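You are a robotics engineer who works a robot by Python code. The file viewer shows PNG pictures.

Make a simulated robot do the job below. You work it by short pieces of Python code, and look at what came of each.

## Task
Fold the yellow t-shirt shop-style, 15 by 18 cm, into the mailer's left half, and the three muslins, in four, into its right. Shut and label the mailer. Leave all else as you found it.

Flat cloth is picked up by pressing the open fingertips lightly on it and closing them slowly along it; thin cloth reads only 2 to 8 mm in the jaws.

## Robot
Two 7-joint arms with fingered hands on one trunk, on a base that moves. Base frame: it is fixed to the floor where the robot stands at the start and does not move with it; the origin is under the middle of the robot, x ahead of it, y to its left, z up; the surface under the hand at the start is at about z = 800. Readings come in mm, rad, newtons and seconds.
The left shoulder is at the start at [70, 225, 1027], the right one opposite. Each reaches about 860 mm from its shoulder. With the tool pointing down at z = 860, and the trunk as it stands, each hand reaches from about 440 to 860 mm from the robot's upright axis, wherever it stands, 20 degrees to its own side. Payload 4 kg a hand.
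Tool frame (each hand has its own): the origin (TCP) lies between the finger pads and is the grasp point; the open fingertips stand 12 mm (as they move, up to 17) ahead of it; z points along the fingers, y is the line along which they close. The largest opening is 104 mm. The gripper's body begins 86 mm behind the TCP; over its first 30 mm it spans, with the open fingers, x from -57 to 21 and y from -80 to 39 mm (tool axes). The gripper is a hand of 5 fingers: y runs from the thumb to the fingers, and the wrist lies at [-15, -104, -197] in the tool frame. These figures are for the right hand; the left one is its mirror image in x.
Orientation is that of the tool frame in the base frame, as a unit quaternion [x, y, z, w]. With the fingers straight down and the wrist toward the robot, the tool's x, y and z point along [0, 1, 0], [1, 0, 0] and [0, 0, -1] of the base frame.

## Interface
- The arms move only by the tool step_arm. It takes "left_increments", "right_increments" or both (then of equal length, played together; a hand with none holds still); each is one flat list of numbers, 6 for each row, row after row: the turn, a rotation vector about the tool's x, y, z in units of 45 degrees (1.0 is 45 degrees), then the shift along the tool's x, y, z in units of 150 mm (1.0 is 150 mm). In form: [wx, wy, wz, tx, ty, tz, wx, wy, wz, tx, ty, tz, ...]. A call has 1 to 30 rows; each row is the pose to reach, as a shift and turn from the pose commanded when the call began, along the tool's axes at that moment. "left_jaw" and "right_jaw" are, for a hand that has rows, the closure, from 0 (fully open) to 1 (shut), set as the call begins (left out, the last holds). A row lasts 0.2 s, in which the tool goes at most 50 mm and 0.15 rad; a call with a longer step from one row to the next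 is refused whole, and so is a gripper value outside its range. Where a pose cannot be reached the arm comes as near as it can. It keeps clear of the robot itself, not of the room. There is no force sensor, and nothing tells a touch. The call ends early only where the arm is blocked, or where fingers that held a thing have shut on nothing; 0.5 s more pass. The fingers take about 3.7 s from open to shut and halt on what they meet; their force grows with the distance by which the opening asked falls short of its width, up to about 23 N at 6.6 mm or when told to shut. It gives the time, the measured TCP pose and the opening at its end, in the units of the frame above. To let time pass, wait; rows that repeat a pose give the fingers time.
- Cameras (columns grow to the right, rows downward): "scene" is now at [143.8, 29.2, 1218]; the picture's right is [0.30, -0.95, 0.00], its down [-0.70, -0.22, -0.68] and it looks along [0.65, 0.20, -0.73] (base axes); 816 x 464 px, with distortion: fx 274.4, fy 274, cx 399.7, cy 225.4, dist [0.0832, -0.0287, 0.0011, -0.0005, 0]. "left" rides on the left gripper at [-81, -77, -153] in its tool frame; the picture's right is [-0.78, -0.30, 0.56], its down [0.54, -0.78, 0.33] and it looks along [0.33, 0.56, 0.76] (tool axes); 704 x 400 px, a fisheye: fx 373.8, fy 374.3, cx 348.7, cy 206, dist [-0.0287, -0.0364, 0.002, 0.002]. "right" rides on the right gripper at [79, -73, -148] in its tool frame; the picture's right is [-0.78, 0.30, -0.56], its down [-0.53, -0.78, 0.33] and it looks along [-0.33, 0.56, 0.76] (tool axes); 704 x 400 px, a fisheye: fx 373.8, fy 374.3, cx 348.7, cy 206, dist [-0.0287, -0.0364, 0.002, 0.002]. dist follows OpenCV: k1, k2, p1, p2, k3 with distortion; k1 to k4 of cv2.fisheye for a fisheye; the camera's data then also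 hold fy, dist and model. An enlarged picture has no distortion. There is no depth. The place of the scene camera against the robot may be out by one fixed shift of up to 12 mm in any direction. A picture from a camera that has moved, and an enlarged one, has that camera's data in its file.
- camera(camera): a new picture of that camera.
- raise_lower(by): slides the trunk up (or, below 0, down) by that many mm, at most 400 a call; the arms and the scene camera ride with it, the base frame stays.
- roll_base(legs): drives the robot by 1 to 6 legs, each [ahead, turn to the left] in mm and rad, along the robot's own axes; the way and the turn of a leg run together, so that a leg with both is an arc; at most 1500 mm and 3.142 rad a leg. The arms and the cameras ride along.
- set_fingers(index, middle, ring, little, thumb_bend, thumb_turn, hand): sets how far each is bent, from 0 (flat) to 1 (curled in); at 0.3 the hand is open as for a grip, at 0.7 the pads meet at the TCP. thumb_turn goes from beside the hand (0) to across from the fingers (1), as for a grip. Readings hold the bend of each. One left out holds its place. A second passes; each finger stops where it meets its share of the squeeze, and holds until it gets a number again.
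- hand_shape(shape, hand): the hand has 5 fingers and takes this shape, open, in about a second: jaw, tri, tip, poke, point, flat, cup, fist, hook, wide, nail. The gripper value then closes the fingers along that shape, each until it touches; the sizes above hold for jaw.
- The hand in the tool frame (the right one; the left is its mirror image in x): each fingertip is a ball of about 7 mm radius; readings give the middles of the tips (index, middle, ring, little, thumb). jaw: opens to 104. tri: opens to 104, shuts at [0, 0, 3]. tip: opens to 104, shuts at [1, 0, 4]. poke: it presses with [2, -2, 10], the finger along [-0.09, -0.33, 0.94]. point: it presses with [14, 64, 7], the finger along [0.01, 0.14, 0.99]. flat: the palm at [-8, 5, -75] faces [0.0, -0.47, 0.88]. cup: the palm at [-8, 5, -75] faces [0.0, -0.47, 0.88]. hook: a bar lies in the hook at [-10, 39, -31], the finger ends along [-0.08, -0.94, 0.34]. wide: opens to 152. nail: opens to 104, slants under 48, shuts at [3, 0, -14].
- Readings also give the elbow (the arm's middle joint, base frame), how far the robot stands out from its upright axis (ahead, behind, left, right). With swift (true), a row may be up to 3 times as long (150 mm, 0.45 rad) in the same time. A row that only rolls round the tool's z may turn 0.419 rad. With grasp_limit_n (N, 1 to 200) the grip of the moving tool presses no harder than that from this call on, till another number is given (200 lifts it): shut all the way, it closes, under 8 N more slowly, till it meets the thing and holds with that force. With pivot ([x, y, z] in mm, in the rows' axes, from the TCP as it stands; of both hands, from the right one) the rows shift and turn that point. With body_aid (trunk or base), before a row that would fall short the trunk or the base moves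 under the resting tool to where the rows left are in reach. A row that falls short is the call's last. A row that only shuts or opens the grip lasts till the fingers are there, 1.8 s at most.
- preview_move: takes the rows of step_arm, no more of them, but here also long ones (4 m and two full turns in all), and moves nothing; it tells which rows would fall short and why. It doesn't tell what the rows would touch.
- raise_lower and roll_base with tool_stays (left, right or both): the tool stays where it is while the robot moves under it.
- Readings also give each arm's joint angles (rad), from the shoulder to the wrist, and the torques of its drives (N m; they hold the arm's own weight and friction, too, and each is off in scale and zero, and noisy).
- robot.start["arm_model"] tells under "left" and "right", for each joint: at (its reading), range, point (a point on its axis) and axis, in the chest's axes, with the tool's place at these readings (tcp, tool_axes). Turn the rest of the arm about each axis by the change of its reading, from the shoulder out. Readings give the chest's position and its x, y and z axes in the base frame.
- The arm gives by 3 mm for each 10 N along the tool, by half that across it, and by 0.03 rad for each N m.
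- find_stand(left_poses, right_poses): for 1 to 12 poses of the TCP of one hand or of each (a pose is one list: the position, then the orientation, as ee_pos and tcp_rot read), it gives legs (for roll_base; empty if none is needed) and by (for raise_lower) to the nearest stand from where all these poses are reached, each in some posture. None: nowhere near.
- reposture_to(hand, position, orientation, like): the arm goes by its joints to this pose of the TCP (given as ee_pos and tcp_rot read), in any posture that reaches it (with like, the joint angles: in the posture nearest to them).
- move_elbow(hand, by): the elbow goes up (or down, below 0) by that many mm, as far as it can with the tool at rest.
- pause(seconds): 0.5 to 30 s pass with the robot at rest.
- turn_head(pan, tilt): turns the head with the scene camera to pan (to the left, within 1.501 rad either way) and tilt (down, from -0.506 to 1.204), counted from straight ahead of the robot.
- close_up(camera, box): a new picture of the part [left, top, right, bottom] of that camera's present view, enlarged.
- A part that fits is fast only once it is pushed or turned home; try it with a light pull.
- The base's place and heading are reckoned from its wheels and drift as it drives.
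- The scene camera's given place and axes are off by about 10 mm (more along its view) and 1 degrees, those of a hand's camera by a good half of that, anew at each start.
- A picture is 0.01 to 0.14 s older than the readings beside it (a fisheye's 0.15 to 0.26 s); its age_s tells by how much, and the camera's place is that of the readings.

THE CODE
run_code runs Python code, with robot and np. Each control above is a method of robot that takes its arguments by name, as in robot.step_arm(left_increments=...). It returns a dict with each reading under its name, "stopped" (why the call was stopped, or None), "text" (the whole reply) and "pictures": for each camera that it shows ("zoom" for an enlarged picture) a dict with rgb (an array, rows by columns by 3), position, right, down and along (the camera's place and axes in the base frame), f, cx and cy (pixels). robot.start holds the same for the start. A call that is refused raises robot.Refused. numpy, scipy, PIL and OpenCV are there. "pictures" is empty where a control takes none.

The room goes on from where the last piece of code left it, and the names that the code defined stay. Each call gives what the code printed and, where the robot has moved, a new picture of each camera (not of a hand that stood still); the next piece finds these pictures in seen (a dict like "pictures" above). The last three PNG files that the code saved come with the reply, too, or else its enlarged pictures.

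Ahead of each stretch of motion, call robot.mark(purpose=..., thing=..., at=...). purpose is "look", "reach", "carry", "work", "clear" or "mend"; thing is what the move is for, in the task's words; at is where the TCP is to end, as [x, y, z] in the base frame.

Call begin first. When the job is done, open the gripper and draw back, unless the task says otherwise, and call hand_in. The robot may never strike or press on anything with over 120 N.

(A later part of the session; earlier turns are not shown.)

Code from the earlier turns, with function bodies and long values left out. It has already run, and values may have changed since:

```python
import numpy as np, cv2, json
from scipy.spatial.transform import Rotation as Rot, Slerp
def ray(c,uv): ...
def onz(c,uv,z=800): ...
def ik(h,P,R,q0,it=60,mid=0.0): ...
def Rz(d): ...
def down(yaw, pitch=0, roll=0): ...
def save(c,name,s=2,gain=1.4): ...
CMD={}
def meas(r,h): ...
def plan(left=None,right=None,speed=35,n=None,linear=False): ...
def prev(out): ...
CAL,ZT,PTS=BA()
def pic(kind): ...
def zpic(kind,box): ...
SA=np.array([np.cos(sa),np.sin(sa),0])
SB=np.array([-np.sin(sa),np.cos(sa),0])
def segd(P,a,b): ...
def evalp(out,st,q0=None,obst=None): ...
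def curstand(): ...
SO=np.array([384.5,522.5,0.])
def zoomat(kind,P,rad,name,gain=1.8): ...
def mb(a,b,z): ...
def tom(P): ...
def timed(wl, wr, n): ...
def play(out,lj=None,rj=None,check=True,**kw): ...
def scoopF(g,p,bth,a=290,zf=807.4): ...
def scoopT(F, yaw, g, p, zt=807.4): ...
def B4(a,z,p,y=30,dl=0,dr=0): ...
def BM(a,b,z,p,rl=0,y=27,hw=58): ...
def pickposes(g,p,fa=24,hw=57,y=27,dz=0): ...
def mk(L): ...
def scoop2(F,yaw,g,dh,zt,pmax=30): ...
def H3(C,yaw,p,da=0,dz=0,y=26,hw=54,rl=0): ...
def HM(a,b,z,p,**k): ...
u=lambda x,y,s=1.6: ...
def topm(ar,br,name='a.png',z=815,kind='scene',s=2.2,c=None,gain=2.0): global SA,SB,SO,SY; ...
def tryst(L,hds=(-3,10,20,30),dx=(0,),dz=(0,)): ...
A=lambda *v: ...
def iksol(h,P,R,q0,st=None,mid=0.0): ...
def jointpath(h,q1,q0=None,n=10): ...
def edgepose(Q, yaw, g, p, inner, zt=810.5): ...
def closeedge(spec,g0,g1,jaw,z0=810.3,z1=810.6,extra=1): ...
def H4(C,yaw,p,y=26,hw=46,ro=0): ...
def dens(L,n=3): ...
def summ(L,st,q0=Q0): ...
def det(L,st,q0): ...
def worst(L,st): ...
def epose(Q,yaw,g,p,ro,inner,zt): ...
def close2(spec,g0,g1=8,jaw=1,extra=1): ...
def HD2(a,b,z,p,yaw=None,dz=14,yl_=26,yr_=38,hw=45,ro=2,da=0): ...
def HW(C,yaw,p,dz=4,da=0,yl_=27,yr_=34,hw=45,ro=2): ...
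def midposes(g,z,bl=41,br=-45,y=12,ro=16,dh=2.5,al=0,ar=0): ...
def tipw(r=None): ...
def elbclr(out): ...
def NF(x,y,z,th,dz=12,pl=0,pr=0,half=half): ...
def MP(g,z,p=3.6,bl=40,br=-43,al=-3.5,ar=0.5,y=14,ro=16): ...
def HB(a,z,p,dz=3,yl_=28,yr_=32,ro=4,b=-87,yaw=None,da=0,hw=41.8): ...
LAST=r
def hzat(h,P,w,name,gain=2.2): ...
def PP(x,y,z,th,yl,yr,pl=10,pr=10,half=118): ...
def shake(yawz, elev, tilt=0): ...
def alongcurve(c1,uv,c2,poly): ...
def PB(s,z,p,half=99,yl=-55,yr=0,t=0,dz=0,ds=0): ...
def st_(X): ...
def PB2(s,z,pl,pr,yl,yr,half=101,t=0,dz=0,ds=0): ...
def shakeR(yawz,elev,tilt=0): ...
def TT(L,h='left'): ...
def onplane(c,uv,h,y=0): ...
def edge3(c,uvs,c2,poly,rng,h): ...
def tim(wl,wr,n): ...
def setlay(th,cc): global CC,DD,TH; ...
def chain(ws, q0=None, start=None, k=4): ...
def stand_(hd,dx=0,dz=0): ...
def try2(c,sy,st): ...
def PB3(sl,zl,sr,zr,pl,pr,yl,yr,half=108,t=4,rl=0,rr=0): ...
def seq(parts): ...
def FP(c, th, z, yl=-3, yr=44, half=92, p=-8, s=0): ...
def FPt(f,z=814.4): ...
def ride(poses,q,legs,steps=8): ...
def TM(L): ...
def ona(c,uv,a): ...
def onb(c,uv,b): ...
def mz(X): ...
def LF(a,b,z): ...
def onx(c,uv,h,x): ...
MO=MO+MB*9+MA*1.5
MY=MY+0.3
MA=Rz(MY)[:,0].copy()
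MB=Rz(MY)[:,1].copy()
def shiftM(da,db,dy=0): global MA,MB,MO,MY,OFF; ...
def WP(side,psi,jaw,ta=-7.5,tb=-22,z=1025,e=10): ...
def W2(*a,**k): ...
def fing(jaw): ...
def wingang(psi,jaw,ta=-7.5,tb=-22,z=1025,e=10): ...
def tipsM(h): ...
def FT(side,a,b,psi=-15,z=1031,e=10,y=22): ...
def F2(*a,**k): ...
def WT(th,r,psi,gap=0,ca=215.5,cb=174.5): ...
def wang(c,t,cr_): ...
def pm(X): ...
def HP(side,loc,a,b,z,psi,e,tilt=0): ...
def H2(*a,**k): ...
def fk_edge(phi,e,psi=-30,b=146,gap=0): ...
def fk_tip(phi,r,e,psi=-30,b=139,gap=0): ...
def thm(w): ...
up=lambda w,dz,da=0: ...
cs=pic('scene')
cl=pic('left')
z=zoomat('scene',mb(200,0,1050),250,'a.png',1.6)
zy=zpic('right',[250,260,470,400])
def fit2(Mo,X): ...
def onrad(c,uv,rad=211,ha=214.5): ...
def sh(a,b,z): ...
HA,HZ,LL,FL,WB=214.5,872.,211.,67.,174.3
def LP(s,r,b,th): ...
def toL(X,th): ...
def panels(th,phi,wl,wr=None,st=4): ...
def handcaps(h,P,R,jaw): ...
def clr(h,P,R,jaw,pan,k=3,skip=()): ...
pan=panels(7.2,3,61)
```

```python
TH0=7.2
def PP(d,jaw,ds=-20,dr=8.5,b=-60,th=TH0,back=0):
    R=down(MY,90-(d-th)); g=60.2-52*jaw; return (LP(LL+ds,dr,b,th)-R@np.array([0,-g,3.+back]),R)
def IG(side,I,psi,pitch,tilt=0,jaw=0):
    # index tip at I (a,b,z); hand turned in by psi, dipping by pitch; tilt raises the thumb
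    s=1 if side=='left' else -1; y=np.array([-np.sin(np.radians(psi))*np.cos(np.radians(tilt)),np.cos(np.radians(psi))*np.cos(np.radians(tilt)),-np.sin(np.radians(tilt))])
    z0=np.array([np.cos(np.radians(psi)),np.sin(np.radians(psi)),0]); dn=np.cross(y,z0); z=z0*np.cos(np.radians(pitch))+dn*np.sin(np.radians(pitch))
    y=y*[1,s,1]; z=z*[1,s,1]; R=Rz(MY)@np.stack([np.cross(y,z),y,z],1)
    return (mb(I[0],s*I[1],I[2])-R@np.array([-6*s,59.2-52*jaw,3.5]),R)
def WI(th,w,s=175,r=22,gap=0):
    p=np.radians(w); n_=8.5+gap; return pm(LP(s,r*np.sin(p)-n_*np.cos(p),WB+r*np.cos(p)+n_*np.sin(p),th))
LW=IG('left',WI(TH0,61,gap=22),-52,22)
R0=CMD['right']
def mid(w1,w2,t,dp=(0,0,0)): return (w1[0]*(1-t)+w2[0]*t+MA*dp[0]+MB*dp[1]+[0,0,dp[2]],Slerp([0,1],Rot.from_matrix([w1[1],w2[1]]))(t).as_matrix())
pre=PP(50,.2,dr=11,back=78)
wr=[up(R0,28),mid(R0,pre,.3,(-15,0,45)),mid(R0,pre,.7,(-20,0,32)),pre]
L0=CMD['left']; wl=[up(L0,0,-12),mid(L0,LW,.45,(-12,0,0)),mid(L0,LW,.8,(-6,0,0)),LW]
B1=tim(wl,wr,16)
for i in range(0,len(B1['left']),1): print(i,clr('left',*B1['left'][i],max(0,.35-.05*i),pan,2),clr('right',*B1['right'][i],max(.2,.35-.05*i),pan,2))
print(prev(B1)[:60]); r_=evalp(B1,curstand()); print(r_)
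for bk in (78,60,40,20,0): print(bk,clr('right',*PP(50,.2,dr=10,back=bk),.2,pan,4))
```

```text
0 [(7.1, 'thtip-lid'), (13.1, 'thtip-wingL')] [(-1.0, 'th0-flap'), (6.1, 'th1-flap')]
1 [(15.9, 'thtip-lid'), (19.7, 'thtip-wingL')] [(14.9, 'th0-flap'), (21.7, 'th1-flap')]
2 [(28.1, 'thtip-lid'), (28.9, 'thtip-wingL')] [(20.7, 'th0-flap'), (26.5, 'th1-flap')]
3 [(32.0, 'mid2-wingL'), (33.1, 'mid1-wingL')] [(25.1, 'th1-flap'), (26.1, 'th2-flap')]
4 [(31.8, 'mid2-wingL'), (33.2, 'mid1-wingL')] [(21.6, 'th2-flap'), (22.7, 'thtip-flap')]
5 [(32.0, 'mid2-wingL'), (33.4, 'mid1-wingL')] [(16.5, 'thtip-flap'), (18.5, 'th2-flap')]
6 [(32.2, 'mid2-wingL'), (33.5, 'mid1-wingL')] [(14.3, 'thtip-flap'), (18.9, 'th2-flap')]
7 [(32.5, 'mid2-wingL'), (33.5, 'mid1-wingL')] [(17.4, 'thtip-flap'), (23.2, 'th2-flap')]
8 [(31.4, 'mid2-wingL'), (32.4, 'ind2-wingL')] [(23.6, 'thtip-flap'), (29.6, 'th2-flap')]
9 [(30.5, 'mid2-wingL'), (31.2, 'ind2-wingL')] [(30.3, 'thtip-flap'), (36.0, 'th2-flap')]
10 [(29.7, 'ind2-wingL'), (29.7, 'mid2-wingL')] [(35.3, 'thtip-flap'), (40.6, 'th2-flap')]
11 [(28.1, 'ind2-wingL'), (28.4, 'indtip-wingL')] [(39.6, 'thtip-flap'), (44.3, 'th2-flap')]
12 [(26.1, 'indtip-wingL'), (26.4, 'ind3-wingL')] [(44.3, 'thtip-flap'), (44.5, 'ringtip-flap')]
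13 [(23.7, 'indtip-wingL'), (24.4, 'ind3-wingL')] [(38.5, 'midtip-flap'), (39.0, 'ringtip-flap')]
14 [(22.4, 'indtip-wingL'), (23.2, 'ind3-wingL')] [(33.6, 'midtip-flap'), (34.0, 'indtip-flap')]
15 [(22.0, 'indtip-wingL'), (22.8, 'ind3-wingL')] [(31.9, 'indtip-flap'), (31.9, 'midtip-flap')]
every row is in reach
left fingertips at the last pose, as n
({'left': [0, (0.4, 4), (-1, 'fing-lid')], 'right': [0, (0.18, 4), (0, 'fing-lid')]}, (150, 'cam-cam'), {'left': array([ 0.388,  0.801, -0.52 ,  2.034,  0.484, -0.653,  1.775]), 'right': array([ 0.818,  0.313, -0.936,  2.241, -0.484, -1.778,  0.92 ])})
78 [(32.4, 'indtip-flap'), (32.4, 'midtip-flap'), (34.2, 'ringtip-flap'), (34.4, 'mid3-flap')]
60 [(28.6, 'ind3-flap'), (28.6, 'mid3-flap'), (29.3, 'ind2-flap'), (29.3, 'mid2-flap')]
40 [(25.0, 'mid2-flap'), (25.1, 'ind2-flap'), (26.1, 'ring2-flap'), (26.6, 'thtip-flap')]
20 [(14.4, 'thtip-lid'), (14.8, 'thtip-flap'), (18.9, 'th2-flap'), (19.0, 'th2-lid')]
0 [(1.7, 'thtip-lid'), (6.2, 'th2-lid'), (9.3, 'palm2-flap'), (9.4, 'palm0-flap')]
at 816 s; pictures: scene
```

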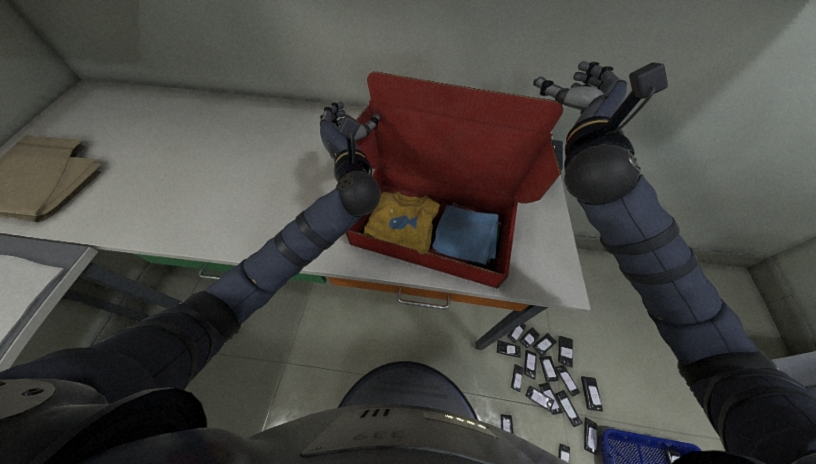

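```python
def ikseq(h,poses,q0):
    st=curstand(); Rc=Rz(st[2]); o=np.array([st[0],st[1],st[3]]); q=np.array(q0)
    for P,R in poses:
        q,ep,er,pts=ik(h,Rc.T@(P-o),Rc.T@R,q); print('   ',q.round(2),round(ep),round(er,2),'elb',(pts@Rc.T+o)[3].round())
    return q
for b in (-60,-110):
    print(b); ikseq('right',[PP(50,.2,b=b,back=55),PP(50,.2,b=b),PP(30,.2,b=b),PP(16,.46,b=b),PP(3,.72,b=b)],r_[2]['right'])
def phiof(d,jaw,**k):
    P,R=PP(d,jaw,**k); best=0
    for ph in range(0,100,2):
        c=clr('right',P,R,jaw,{'flap':panels(TH0,ph,61)['flap']},30); m=min(x for x,n in c if n[:3] in('ind','mid','rin','lit','pal'))
        if m<0: best=ph+2
    return best
print([(d,j,phiof(d,j,b=-110)) for d,j in ((50,.2),(42,.2),(36,.2),(30,.2),(23,.33),(16,.46),(9,.6),(3,.72))])
for d,j,ph in ((30,.2,14),(16,.46,40),(3,.72,64)): print(clr('right',*PP(d,j,b=-110),j,panels(TH0,ph,61),8))
```

```text
-60
    [ 0.77  0.32 -0.9   2.18 -0.5  -1.68  0.93] 0 0.0 elb [ 357. -171. 1016.]
    [ 0.72  0.35 -0.88  2.05 -0.51 -1.51  1.02] 0 0.0 elb [ 345. -183. 1007.]
    [ 0.62  0.41 -1.01  2.03 -0.97 -1.35  1.24] 0 0.0 elb [ 319. -203.  989.]
    [ 0.55  0.43 -1.09  1.92 -1.34 -1.31  1.48] 0 0.0 elb [ 301. -212.  978.]
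    [ 0.53  0.42 -1.15  1.74 -1.65 -1.36  1.73] 0 0.0 elb [ 295. -209.  973.]
-110
    [ 0.71  0.47 -0.82  2.29 -0.42 -1.64  0.94] 0 0.0 elb [ 342. -221. 1017.]
    [ 0.66  0.49 -0.81  2.15 -0.44 -1.47  1.02] 0 0.0 elb [ 329. -230. 1009.]
    [ 0.53  0.54 -0.92  2.13 -0.94 -1.29  1.26] 0 0.0 elb [ 296. -248.  990.]
    [ 0.45  0.55 -0.98  2.01 -1.34 -1.24  1.52] 0 0.0 elb [ 275. -254.  979.]
    [ 0.43  0.53 -1.04  1.83 -1.68 -1.3   1.78] 0 0.0 elb [ 269. -250.  974.]
[(50, 0.2, 0), (42, 0.2, 0), (36, 0.2, 0), (30, 0.2, 0), (23, 0.33, 20), (16, 0.46, 38), (9, 0.6, 56), (3, 0.72, 68)]
[(0.0, 'thtip-lid'), (6.0, 'th2-lid'), (8.8, 'ind1-flap'), (8.8, 'mid1-flap'), (9.9, 'lit1-flap'), (10.5, 'ring1-flap'), (11.5, 'lit-flap'), (13.3, 'thtip-flap')]
[(0.0, 'thtip-lid'), (1.6, 'ind1-flap'), (1.7, 'mid1-flap'), (2.1, 'lit1-flap'), (2.9, 'ring1-flap'), (3.6, 'lit-flap'), (6.6, 'th2-lid'), (7.5, 'ring2-flap')]
[(-3.0, 'ind1-flap'), (-3.0, 'mid1-flap'), (-2.9, 'lit1-flap'), (-2.3, 'lit-flap'), (-2.2, 'ring1-flap'), (0.0, 'thtip-lid'), (3.0, 'ring2-flap'), (3.8, 'ind2-flap')]
at 816 s; pictures: none, as the robot has not moved
```

```python
def phiof(d,jaw,**k):
    P,R=PP(d,jaw,**k); best=0; pts=np.concatenate([np.linspace(a,b,15) for nm,(a,b,rr) in handcaps('right',P,R,jaw).items() if nm in('ind1','ind2','ind3')]); L=toL(pts,TH0)
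    for ph in np.arange(0,100,1.):
        p=np.radians(ph); F=np.c_[LL+np.linspace(0,FL,30)*np.cos(p),np.linspace(0,FL,30)*np.sin(p)]
        if np.linalg.norm(F[:,None]-L[None,:,:2],axis=2).min()<10.7: best=ph+1
    E=LP(LL+FL*np.cos(np.radians(best)),FL*np.sin(np.radians(best)),-80,TH0)
    return best,(R.T@(E-P)).round()[1:]
for d,j,ds in ((57,.5,-12),(52,.5,-12.5),(48,.5,-13),(43,.5,-13.5),(38,.5,-14),(28,.5,-15.5),(20,.58,-17),(12,.66,-18.5),(4,.72,-20)):
    ph=phiof(d,j,ds=ds,b=-80); print(d,j,ph,[c for c in clr('right',*PP(d,j,ds=ds,b=-80),j,panels(TH0,max(3,ph[0]),61),30) if c[1][:3] not in('ind','mid','rin','lit')][:4])
for bk in (70,50,30,15,0): print(bk,clr('right',*PP(55,.5,ds=-12,dr=10,b=-80,back=bk),.5,pan,4))
ikseq('right',[PP(55,.5,ds=-12,b=-80,back=62),PP(55,.5,ds=-12,b=-80)],r_[2]['right'])
```

```text
57 0.5 (0, array([ 16., -59.])) [(0.2, 'thtip-lid'), (5.2, 'th2-lid'), (6.2, 'thtip-flap'), (6.8, 'th2-flap')]
52 0.5 (0, array([ 21., -54.])) [(0.2, 'thtip-lid'), (5.5, 'th2-lid'), (6.6, 'thtip-flap'), (7.6, 'th2-flap')]
48 0.5 (np.float64(3.0), array([ 23., -53.])) [(0.3, 'thtip-lid'), (5.9, 'th2-lid'), (7.0, 'thtip-flap'), (8.3, 'th2-flap')]
43 0.5 (np.float64(8.0), array([ 24., -52.])) [(0.3, 'thtip-lid'), (6.2, 'th2-lid'), (7.5, 'thtip-flap'), (9.1, 'th2-flap')]
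38 0.5 (np.float64(14.0), array([ 23., -52.])) [(0.4, 'thtip-lid'), (6.4, 'th2-lid'), (7.9, 'thtip-flap'), (10.0, 'th2-flap')]
28 0.5 (np.float64(25.0), array([ 24., -50.])) [(0.2, 'thtip-lid'), (6.8, 'th2-lid'), (9.2, 'thtip-flap'), (12.0, 'th2-flap')]
20 0.58 (np.float64(40.0), array([ 22., -53.])) [(0.3, 'thtip-lid'), (6.9, 'th2-lid'), (10.5, 'thtip-flap'), (13.7, 'palm0-flap')]
12 0.66 (np.float64(54.0), array([ 21., -54.])) [(0.3, 'thtip-lid'), (6.8, 'th2-lid'), (11.9, 'thtip-flap'), (12.8, 'palm0-flap')]
4 0.72 (np.float64(66.0), array([ 21., -53.])) [(0.2, 'thtip-lid'), (6.5, 'th2-lid'), (13.2, 'thtip-flap'), (13.7, 'palm0-flap')]
70 [(10.9, 'midtip-flap'), (11.0, 'indtip-flap'), (13.1, 'ringtip-flap'), (14.8, 'mid3-flap')]
50 [(9.6, 'mid3-flap'), (9.7, 'ind3-flap'), (9.7, 'ring3-flap'), (10.1, 'mid2-flap')]
30 [(9.8, 'lit-flap'), (10.1, 'mid2-flap'), (10.2, 'ind2-flap'), (10.4, 'ring2-flap')]
15 [(8.6, 'lit1-flap'), (8.6, 'mid1-flap'), (8.7, 'ind1-flap'), (8.7, 'lit-flap')]
0 [(1.7, 'thtip-lid'), (4.3, 'lit1-flap'), (6.0, 'mid1-flap'), (6.1, 'ind1-flap')]
    [ 0.77  0.33 -0.83  2.25 -0.39 -1.77  0.87] 0 0.0 elb [ 358. -176. 1018.]
    [ 0.69  0.37 -0.81  2.11 -0.41 -1.56  0.95] 0 0.0 elb [ 339. -192. 1003.]
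at 816 s; pictures: none, as the robot has not moved
```

```python
pre=PP(55,.5,ds=-12,dr=10,b=-80,back=66); pre=(pre[0]+pre[1][:,1]*6,pre[1])
wr=[up(R0,28),mid(R0,pre,.3,(-15,0,48)),mid(R0,pre,.7,(-20,0,36)),pre]
B1=tim(wl,wr,16)
print([clr('right',*B1['right'][i],min(.5,.35+.05*i),pan,1)[0] for i in range(len(B1['left']))])
robot.mark(purpose='mend',thing='mailer tuck flap',at=list(pre[0]))
play(B1,lj=0,rj=.5)
cs=pic('scene'); cl=pic('left'); cr=pic('right')
z=zoomat('scene',mb(200,0,1050),250,'a.png',1.6); save(cl,'b.png',2,1.4); save(cr,'c.png',2,1.4)
```

```text
[(-1.0, 'th0-flap'), (15.7, 'th0-flap'), (22.8, 'th0-flap'), (28.3, 'th0-flap'), (28.8, 'th1-flap'), (25.3, 'th2-flap'), (20.6, 'thtip-flap'), (17.6, 'thtip-flap'), (17.9, 'thtip-flap'), (20.2, 'thtip-flap'), (22.1, 'thtip-flap'), (23.3, 'thtip-flap'), (25.9, 'thtip-flap'), (22.8, 'midtip-flap'), (17.1, 'midtip-flap'), (15.3, 'midtip-flap')]
t=819.6 stopped=None base=[11.2, 88.6, 0.161] chest z=1236.4
 left: [ 566.8  326.6 1041.5] err [ 0.4 -0.9  0.7] rot err 0.3 w=96.2 q=[ 0.64  0.98 -0.88  2.04  0.28 -0.56  2.2 ] elbow=[124.0, 607.0, 1087.0]
 right: [ 577.    68.1 1147.1] err [0.2 1.  0.8] rot err 0.3 w=51.4 q=[ 1.1   0.52 -1.14  2.25 -0.13 -1.87  1.22] elbow=[403.0, -222.0, 1110.0]
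  >> left joints allow a turn about the tool's z of: [6.283, -2.094] | right joints allow a turn about the tool's z of: [0.873, -4.887]
at 823 s; pictures: scene, right, left, a.png, b.png, c.png
```

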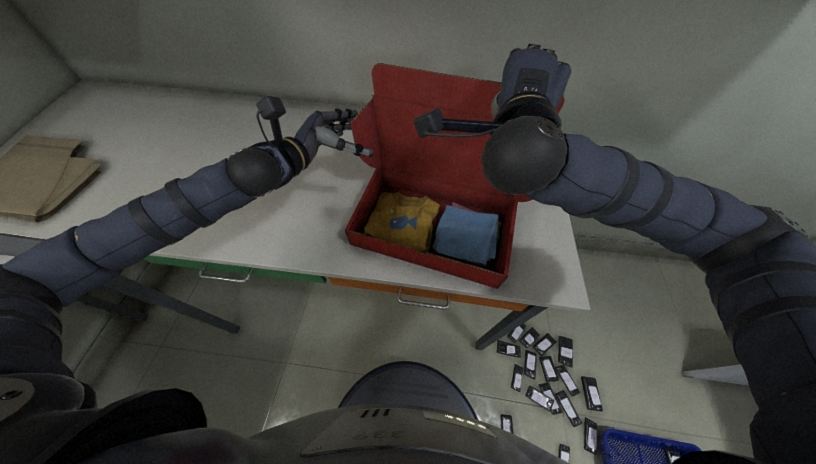

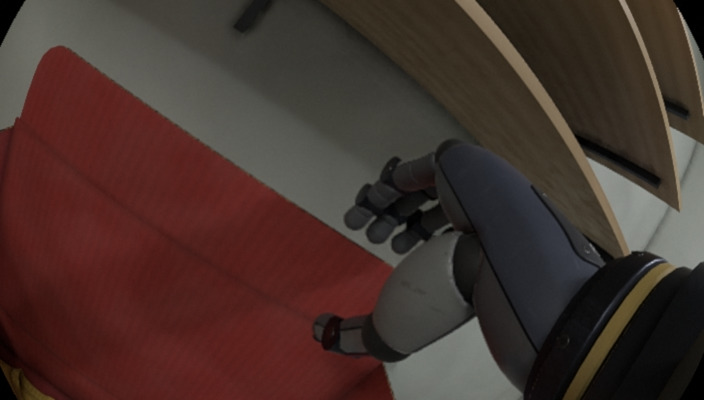

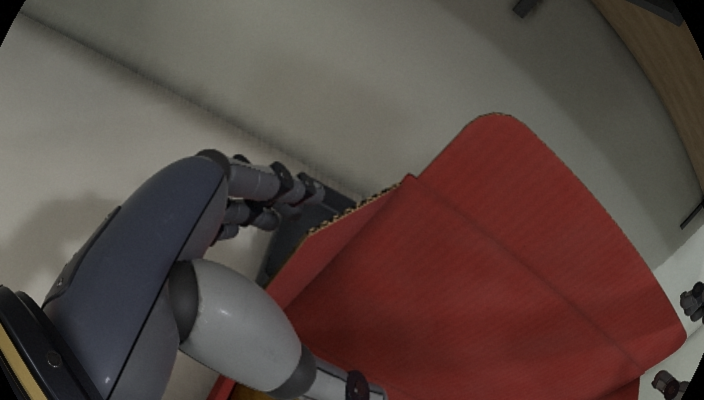

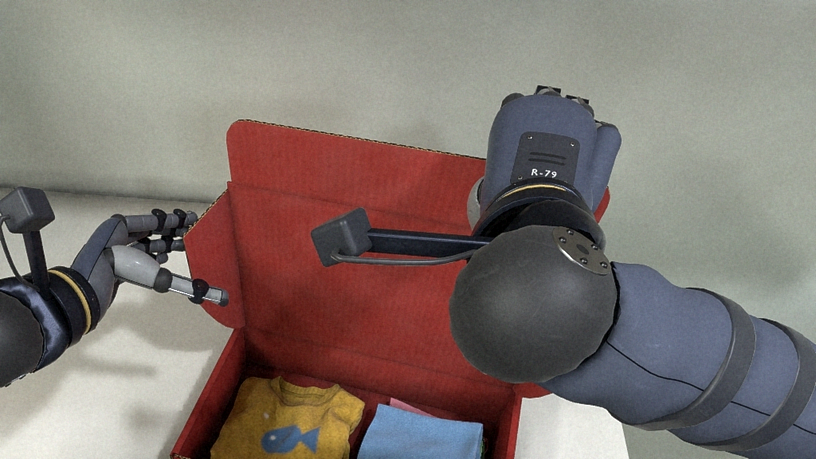

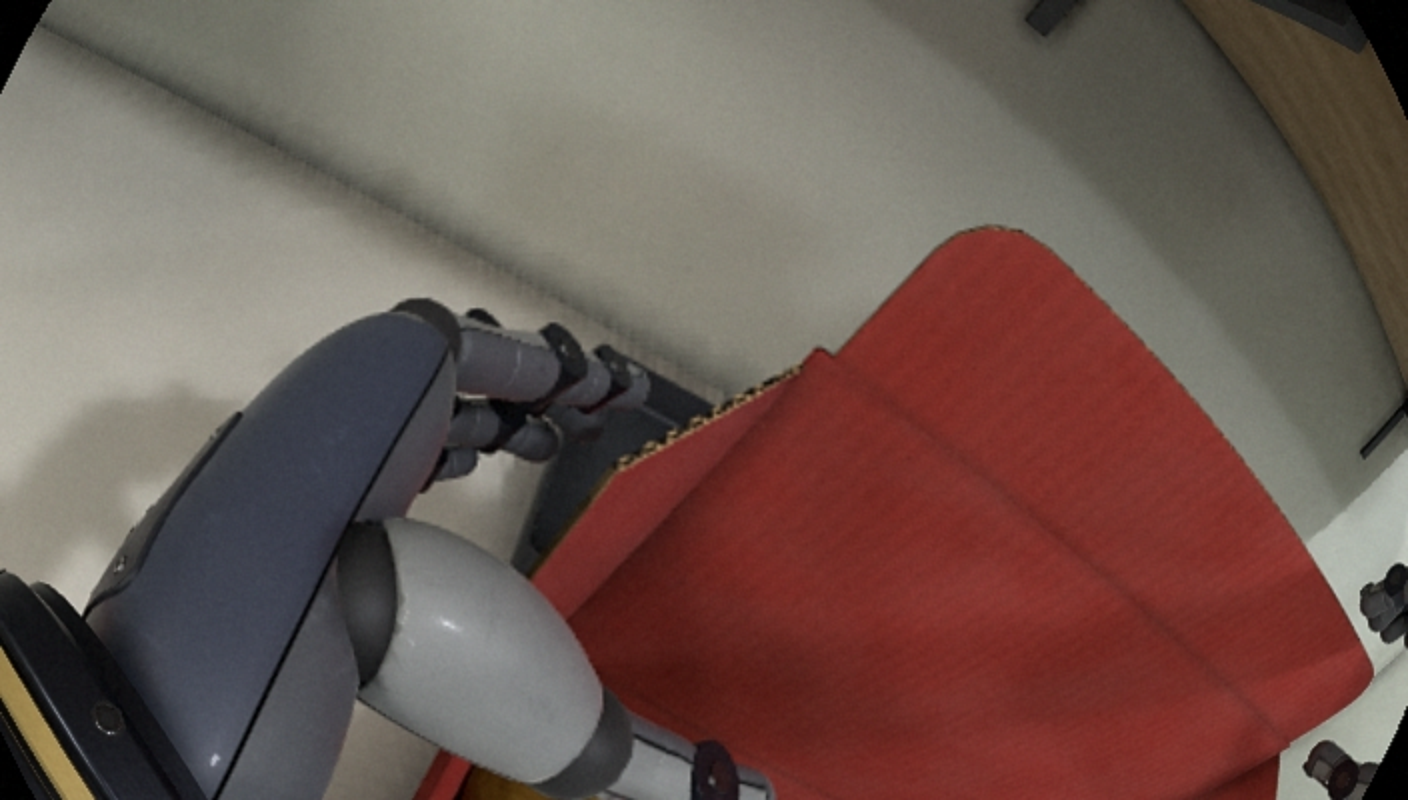

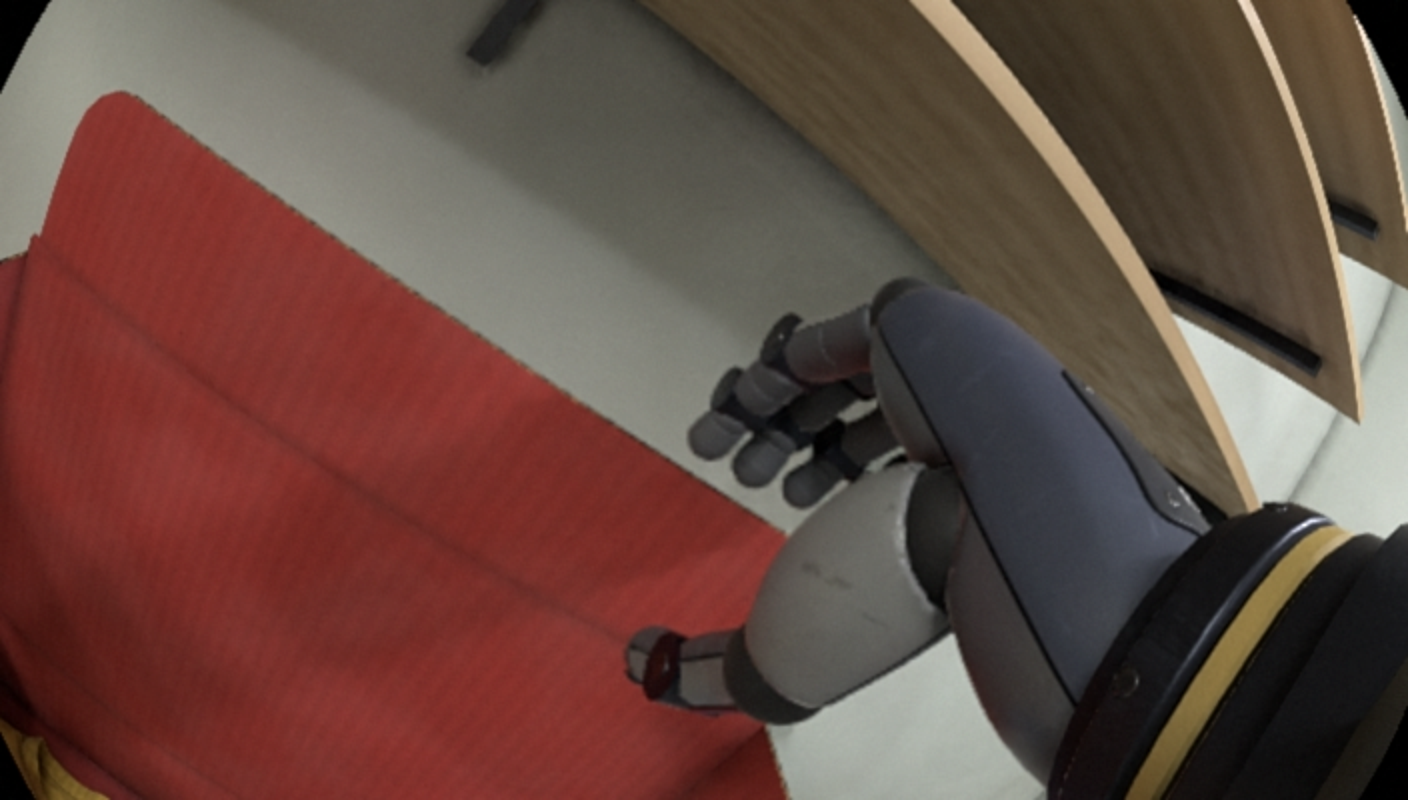

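```python
o=TM([('Lc',[(cl,(820/2,348/2)),(z,(228,181)),(cr,(34/2,235/2))]),('Lwing',[(cl,(615/2,469/2)),(z,(184,235))])])
print(onrad(z,(228,181)),onrad(cl,(410,174)),onrad(cr,(17,117.5)),onrad(cl,(1288/2,748/2)))
print([onrad(z,uv,278) for uv in ((250,121),(400,144),(480,157))],onrad(cr,(200,141),278),onrad(cr,(350,238),278),onrad(cl,(560,156),278))
print([onrad(cr,(u/2,v/2)) for u,v in ((200,380),(400,510),(600,625))])
print(LAST['left_fingertips'],LAST['right_fingertips'])
```

```text
Lc mb [206.6 172.2] z 1083.5 xy [634. 316.] [1.3 0.5 1.6]
Lwing mb [151.7 202.8] z 1051.2 xy [581. 350.] [1.4 1.4]
[ 207.   172.8 1082.9] [ 205.   172.2 1082.8] [ 210.5  174.4 1083. ] [ 199.3 -170.1 1082.5]
[array([ 200.3,  142.6, 1149.7]), array([ 202.2,    8.5, 1149.8]), array([ 202.1,  -58.2, 1149.8])] [ 207.1   26.4 1149.9] [ 207.9  -85.5 1150. ] [ 206.2  113.9 1149.9]
[array([ 208. ,   72.5, 1082.9]), array([ 210.4,  -10.7, 1083. ]), array([ 209. ,  -91.6, 1083. ])]
[[-7.1, 58.2, 2.9], [10.6, 58.8, 3.8], [27.9, 59.1, 0.0], [42.6, 57.0, -18.6], [-0.1, -58.9, 0.4]] [[6.4, 31.8, 3.8], [-11.4, 32.9, 3.7], [-28.7, 33.2, 1.1], [-41.8, 36.5, -11.7], [-0.1, -33.9, 3.0]]
at 823 s; pictures: none, as the robot has not moved
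```

```python
TH0=1.9
def P_(d,j,ds,dr=8.5,back=0,dy=0,th=None):
    w=PP(d,j,ds=ds,dr=dr,b=-80,th=TH0 if th is None else th,back=back); return (w[0]+w[1][:,1]*dy,w[1])
o1=plan(right=[P_(54,.5,-12,10,45,4),P_(54,.5,-12,10,15,1),P_(53,.5,-12,9),P_(43,.5,-13.5),P_(28,.5,-15.5)],n=15)
pan=panels(TH0,0,61); print([clr('right',*w,.5,pan,1)[0] for w in o1['right'][:8]])
robot.mark(purpose='work',thing='mailer tuck flap',at=list(P_(4,.72,-20)[0]))
play(o1,tips_=True)
cs=pic('scene'); cl=pic('left'); cr=pic('right'); save(cl,'b.png',2,1.4); save(cr,'c.png',2,1.4)
print(LAST['right_joint torques'])
```

```text
[(10.7, 'midtip-flap'), (4.2, 'midtip-flap'), (7.2, 'mid3-flap'), (10.0, 'mid2-flap'), (6.6, 'lit-flap'), (1.0, 'thtip-lid'), (-1.0, 'lit1-flap'), (-3.3, 'lit1-flap')]
t=827.3 stopped=None base=[11.2, 88.6, 0.161] chest z=1236.1
 left: [ 566.2  326.9 1041.6] err [-0.2 -0.6  0.8] rot err 0.3 w=96.2 q=[ 0.64  0.98 -0.88  2.04  0.28 -0.56  2.2 ] elbow=[124.0, 607.0, 1087.0]
    tips [[-7.1, 58.2, 2.9], [10.6, 58.8, 3.8], [27.9, 59.1, 0.0], [42.6, 57.0, -18.6], [-0.1, -58.9, 0.4]] bend [0.3, 0.3, 0.3, 0.32, 0.34, 0.97]
 right: [ 623.7   66.1 1101.3] err [-1.8  1.8  2.2] rot err 0.9 w=52.5 q=[ 0.95  0.58 -1.35  2.05 -0.69 -1.58  1.46] elbow=[374.0, -246.0, 1073.0]
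    tips [[6.4, 31.8, 3.8], [-11.4, 32.9, 3.7], [-28.7, 33.2, 1.1], [-41.8, 36.0, -12.4], [-0.4, -34.9, 2.3]] bend [0.5, 0.5, 0.5, 0.5, 0.5, 1.0]
  >> right joints allow a turn about the tool's z of: [1.745, -5.585]
[14.07, 1.28, 5.05, 1.92, -0.57, -0.15, 0.24]
at 829 s; pictures: scene, right, b.png, c.png
```

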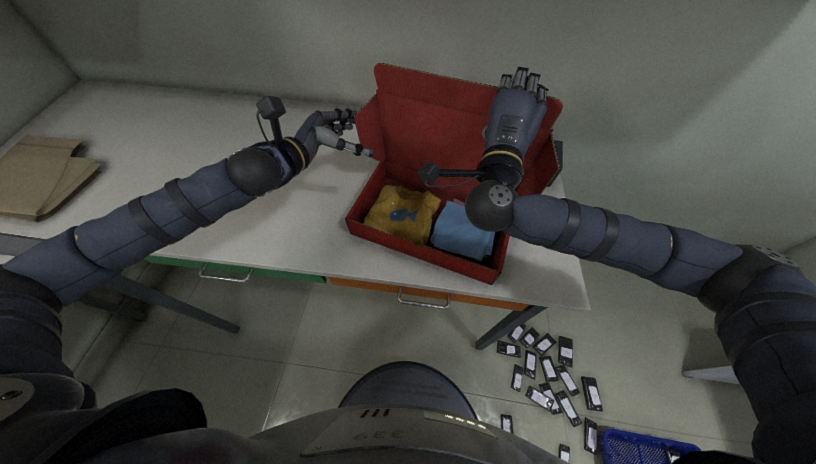

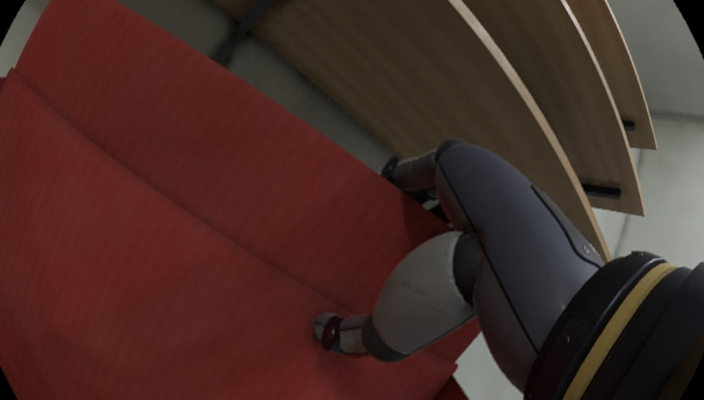

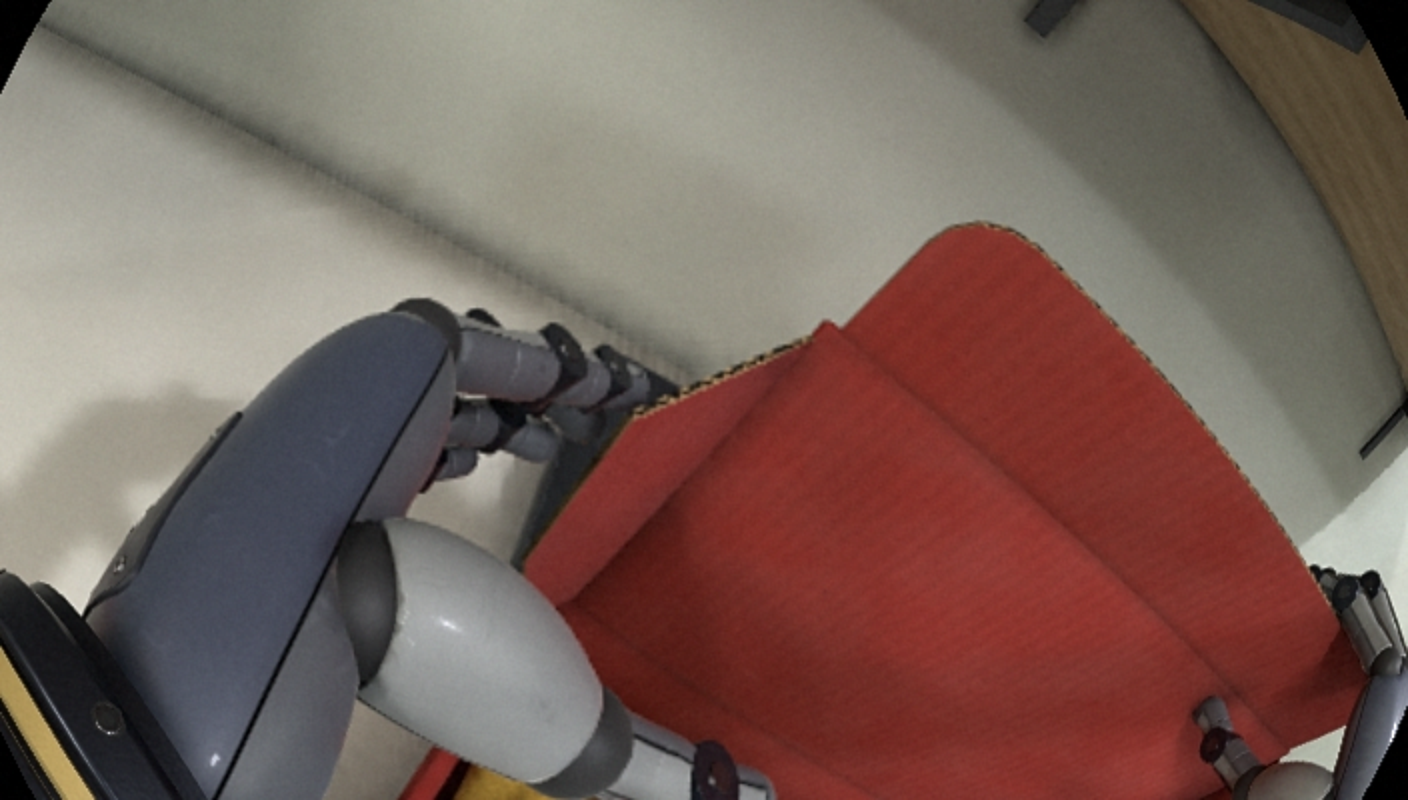

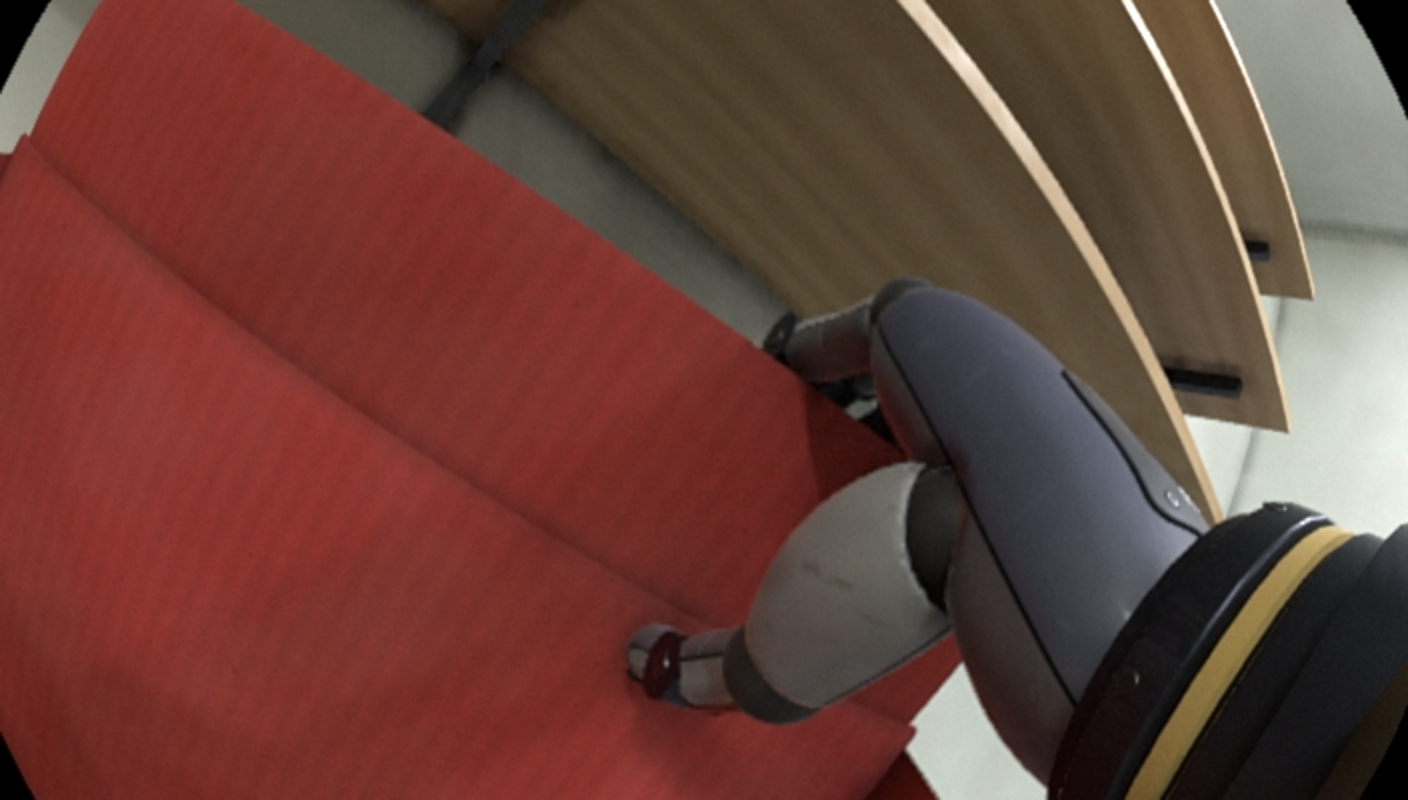

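```python
zb=zoomat('scene',mb(90,0,880),230,'a.png',1.9)
z=zoomat('scene',mb(200,0,1050),250,'b.png',1.6)
print(LAST['right_joint torques'])
```

```text
[14.07, 1.28, 5.05, 1.92, -0.57, -0.15, 0.24]
at 833 s; pictures: a.png, b.png
```

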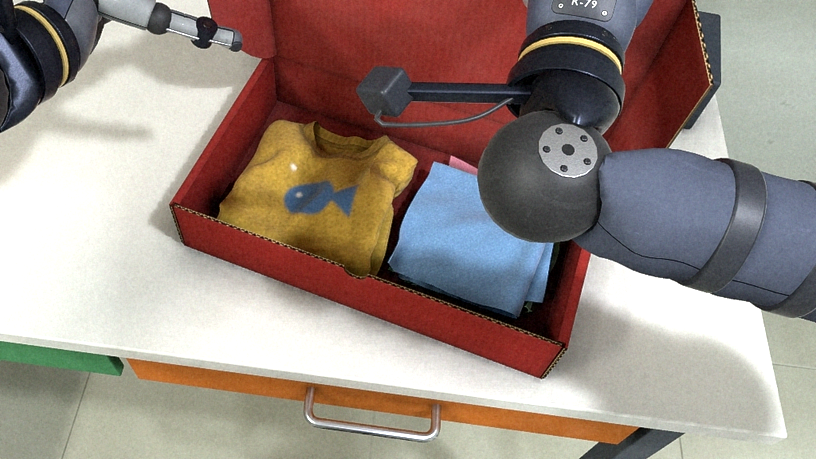

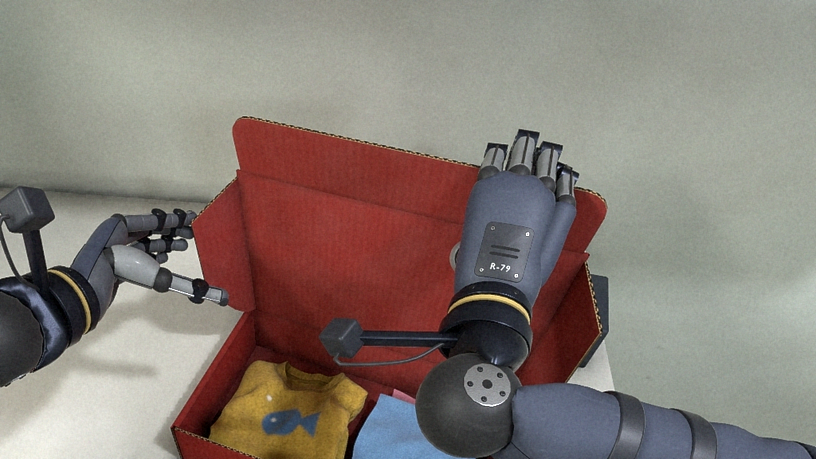

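```python
for nm,uv,zz in (('LT',(171,205),872),('LB',(184,246),800),('RT',(568,346),872),('RB',(543,378),800),('Lh',(274,58),872)): print(nm,pm(onz(zb,uv,zz)))
o=TM([('Lc',[(cl,(827/2,320/2)),(z,(238,169)),(cr,(25/2,134/2))]),('Rc',[(cl,(1290/2,749/2)),(z,(588,253)),(cr,(915/2,728/2))]),('Lwing',[(cl,(634/2,415/2)),(z,(192,221))]),('Lh',[(cl,(561/2,604/2)),(zb,(274,58))])])
print(tipsM('right'))
```

```text
LT [ 34.8 199.4 872. ]
LB [ 33.5 198.5 800. ]
RT [   4.8 -168.5  872. ]
RB [   3.6 -167.2  800. ]
Lh [242.8 171.5 872. ]
Lc mb [225.3 170.7] z 1084.6 xy [653. 314.] [2.7 1.4 2.1]
Rc mb [ 197.1 -171. ] z 1084.5 xy [606. -26.] [0.8 0.6 1.1]
Lwing mb [176.8 205.4] z 1048.6 xy [607. 351.] [1.8 1.8]
Lh mb [239.  172.1] z 871.3 xy [667. 315.] [3.5 3.5]
[[ 227.7  -71.8 1127.9]
 [ 228.2  -89.6 1129. ]
 [ 226.  -106.9 1130.5]
 [ 215.3 -119.9 1139.2]
 [ 196.2  -78.9 1069.2]]
at 833 s; pictures: none, as the robot has not moved
```

```python
def regfront(c,LT,LB_,RT,RB):
    L=(tom(onz(c,LT,872))+tom(onz(c,LB_,800))).ravel()/2; Rr=(tom(onz(c,RT,872))+tom(onz(c,RB,800))).ravel()/2; d=L-Rr; m=(L+Rr)/2
    return m[0],m[1],-np.degrees(np.arctan2(d[0],d[1]))
dd=regfront(zb,(171,205),(184,246),(568,346),(543,378)); print(dd); shiftM(*dd); print(MO,MY)
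for k in o: print(k,pm(o[k]))
def flapang(c,uv,th):
    v=ray(c,uv)[0]; p=np.array(c['position']); t=np.arange(60,900,.2); L=toL(p+t[:,None]*v,th); rr=np.hypot(L[:,0]-LL,L[:,1]); I=np.where(np.diff(np.sign(rr-FL)))[0]
    return [(np.degrees(np.arctan2(L[i,1],L[i,0]-LL)).round(1),L[i,2].round()) for i in I]
th_=np.degrees(np.arctan2(HA-(pm(o['Lc'])[0]+pm(o['Rc'])[0])/2,211)); print('lean',th_)
print(flapang(z,(350,133),th_),flapang(cr,(250,84),th_),flapang(cr,(350,155),th_),flapang(cl,(580,185),th_))
for uv in ((515,565),(560,430),(600,348),(680,388)): print([pm(onz(cl,(uv[0]/2,uv[1]/2),zz)) for zz in (800,830)])
print(tipsM('left'),tipsM('right'))
print(clr('right',*meas(LAST,'right'),.5,panels(th_,20,61),8),clr('left',*meas(LAST,'left'),0,panels(th_,20,61),2))
```

```text
(np.float64(19.15976567072632), np.float64(15.534673985790675), np.float64(-4.673059969829191))
[438.474 170.515   0.   ] -7.888332693856221
Lc [ 192.8  171.4 1084.6]
Rc [ 192.6 -171.5 1084.5]
Lwing [ 141.7  202.1 1048.6]
Lh [206.3 174.  871.3]
lean 5.898729461329717
[(np.float64(0.5), np.float64(54.0)), (np.float64(-71.3), np.float64(73.0))] [] [] [(np.float64(7.1), np.float64(91.0)), (np.float64(-36.0), np.float64(63.0))]
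[array([256.9, 206.1, 800. ]), array([234.9, 205.7, 830. ])]
[array([379.4, 239.9, 800. ]), array([347.6, 236.8, 830. ])]
[array([489.6, 261.1, 800. ]), array([449.1, 256.3, 830. ])]
[array([514.4, 185.8, 800. ]), array([471.9, 187.1, 830. ])]
[[ 151.5  208.  1047. ]
 [ 148.   212.6 1030.2]
 [ 141.5  220.  1015.5]
 [ 124.5  235.3 1008.8]
 [  62.   132.2 1041.7]] [[ 215.   -70.  1127.9]
 [ 216.9  -87.7 1129. ]
 [ 216.2 -105.1 1130.5]
 [ 206.5 -119.  1139.2]
 [ 184.1  -79.7 1069.2]]
[(0.6, 'thtip-lid'), (3.0, 'ind1-flap'), (3.3, 'lit1-flap'), (3.4, 'mid1-flap'), (5.0, 'ring1-flap'), (5.8, 'lit-flap'), (6.2, 'thtip-flap'), (7.1, 'th2-lid')] [(0.3, 'indtip-wingL'), (0.4, 'ind3-wingL')]
at 833 s; pictures: none, as the robot has not moved
```

```python
def P_(d,j,ds,dr=8.5,th=6,yaw=4.67,b=-80):
    R=down(MY+yaw,90-(d-th)); g=60.2-52*j; return (LP(LL+ds,dr,b,th)-R@np.array([0,-g,3.]),R)
print(P_(32.1,.5,-13,th=6)[0]-CMD['right'][0], toL(CMD['right'][0]+CMD['right'][1]@np.array([0,-34.2,3]),5.9))
o2={'right':[],'left':[]}; n=9; L0=CMD['left']; LW=IG('left',WI(4,61,gap=24),-52,22)
for i in range(1,n+1):
    t=i/n; s=t*t*(3-2*t); j=min(.72,.5+.045*i)
    o2['right'].append(P_(32-28*(.5*s+.5*t),j,-15-6*t,th=5.7+2.3*s,dr=9)); o2['left'].append(mid(L0,LW,s))
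print([clr('left',*w,0,panels(6,30,61),1)[0] for w in o2['left']]); print(clr('right',*o2['right'][-1],.72,panels(8,66,61),12))
play(o2,rj=.72,tips_=True)
cs=pic('scene'); cl=pic('left'); cr=pic('right'); save(cl,'b.png',2,1.4); save(cr,'c.png',2,1.4); zb=zoomat('scene',mb(120,0,960),290,'a.png',1.9)
print(LAST['right_joint torques'])
```

```text
[-2.104  0.819  0.916] [196.848   6.755 -80.523]
[(1.8, 'indtip-wingL'), (4.2, 'indtip-wingL'), (7.7, 'indtip-wingL'), (11.9, 'indtip-wingL'), (16.2, 'indtip-wingL'), (20.3, 'indtip-wingL'), (23.7, 'indtip-wingL'), (26.1, 'indtip-wingL'), (26.9, 'indtip-wingL')]
[(-3.8, 'lit1-flap'), (-1.2, 'mid1-flap'), (-0.9, 'ind1-flap'), (-0.6, 'ring1-flap'), (-0.0, 'lit-flap'), (0.8, 'thtip-lid'), (5.6, 'ring2-flap'), (5.7, 'ind2-flap'), (6.0, 'mid2-flap'), (6.9, 'th2-lid'), (9.4, 'ind3-flap'), (9.5, 'ring3-flap')]
t=837.7 stopped=stopped in row 7 (right hand): the held thing left the tool; the commanded pose is now the measured one base=[11.3, 88.6, 0.161] chest z=1236.5
 left: [ 603.1  328.5 1043. ] err [-7.6 -1.2  1. ] rot err 1.1 w=96.2 q=[ 0.8   0.94 -1.    1.87  0.46 -0.43  2.05] elbow=[155.0, 603.0, 1100.0]
    tips [[-7.1, 58.2, 2.9], [10.6, 58.8, 3.8], [27.9, 59.1, 0.0], [42.6, 57.0, -18.6], [-0.1, -58.9, 0.4]] bend [0.3, 0.3, 0.3, 0.32, 0.34, 0.97]
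 right: [ 599.5   70.6 1091.2] err [-0.9  3.7  9.8] rot err 6.5 w=28.3 q=[ 0.87  0.55 -1.53  1.86 -1.26 -1.63  1.69] elbow=[361.0, -238.0, 1050.0]
    tips [[6.1, 23.6, 4.6], [-10.4, 21.9, 3.3], [-28.0, 22.2, 0.1], [-41.1, 24.7, -12.8], [0.6, -22.0, 3.2]] bend [0.57, 0.59, 0.59, 0.59, 0.59, 1.0]
  >> left joints allow a turn about the tool's z of: [6.283, -2.967] | right joints allow a turn about the tool's z of: [2.094, -4.887] | stopped in row 7 (right hand): the held thing left the tool; the commanded pose is now the measured one
Traceback (most recent call last):
  File "code404", line 9, in <module>
    play(o2,rj=.72,tips_=True)
    ~~~~^^^^^^^^^^^^^^^^^^^^^^
  File "code81", line 6, in play
    return _play(out,lj,rj,**kw)
  File "code50", line 12, in play
    brief(r,True); sync(r,list(out)); raise RuntimeError('move ended early')
                                      ^^^^^^^^^^^^^^^^^^^^^^^^^^^^^^^^^^^^^^
RuntimeError: move ended early
at 838 s; pictures: scene, right, left
```

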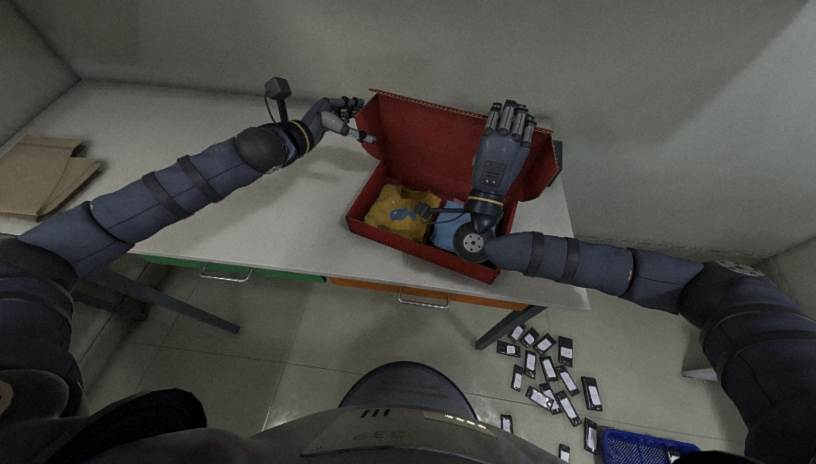

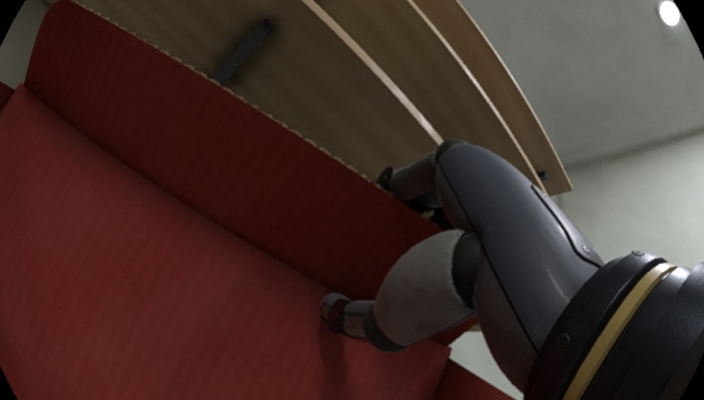

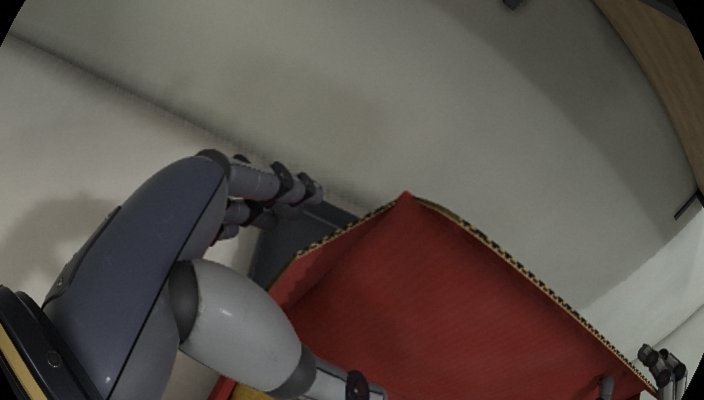

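```python
cs=pic('scene'); cl=pic('left'); cr=pic('right'); zb=zoomat('scene',mb(120,0,960),290,'a.png',1.9); zl=zoomat('scene',mb(170,150,1090),60,'b.png',1.9)
zz=zpic('left',[380,170,540,280]); save(zz,'c.png',1,1.8)
print(tipsM('right'),LAST['right_joint torques'])
```

```text
[[ 178.3  -70.1 1114.5]
 [ 178.3  -86.7 1113. ]
 [ 176.5 -104.5 1113.6]
 [ 164.8 -118.6 1116.8]
 [ 175.4  -76.3 1069.1]] [11.35, 2.98, 3.42, 2.24, 0.77, -0.16, 0.21]
at 844 s; pictures: a.png, b.png, c.png
```

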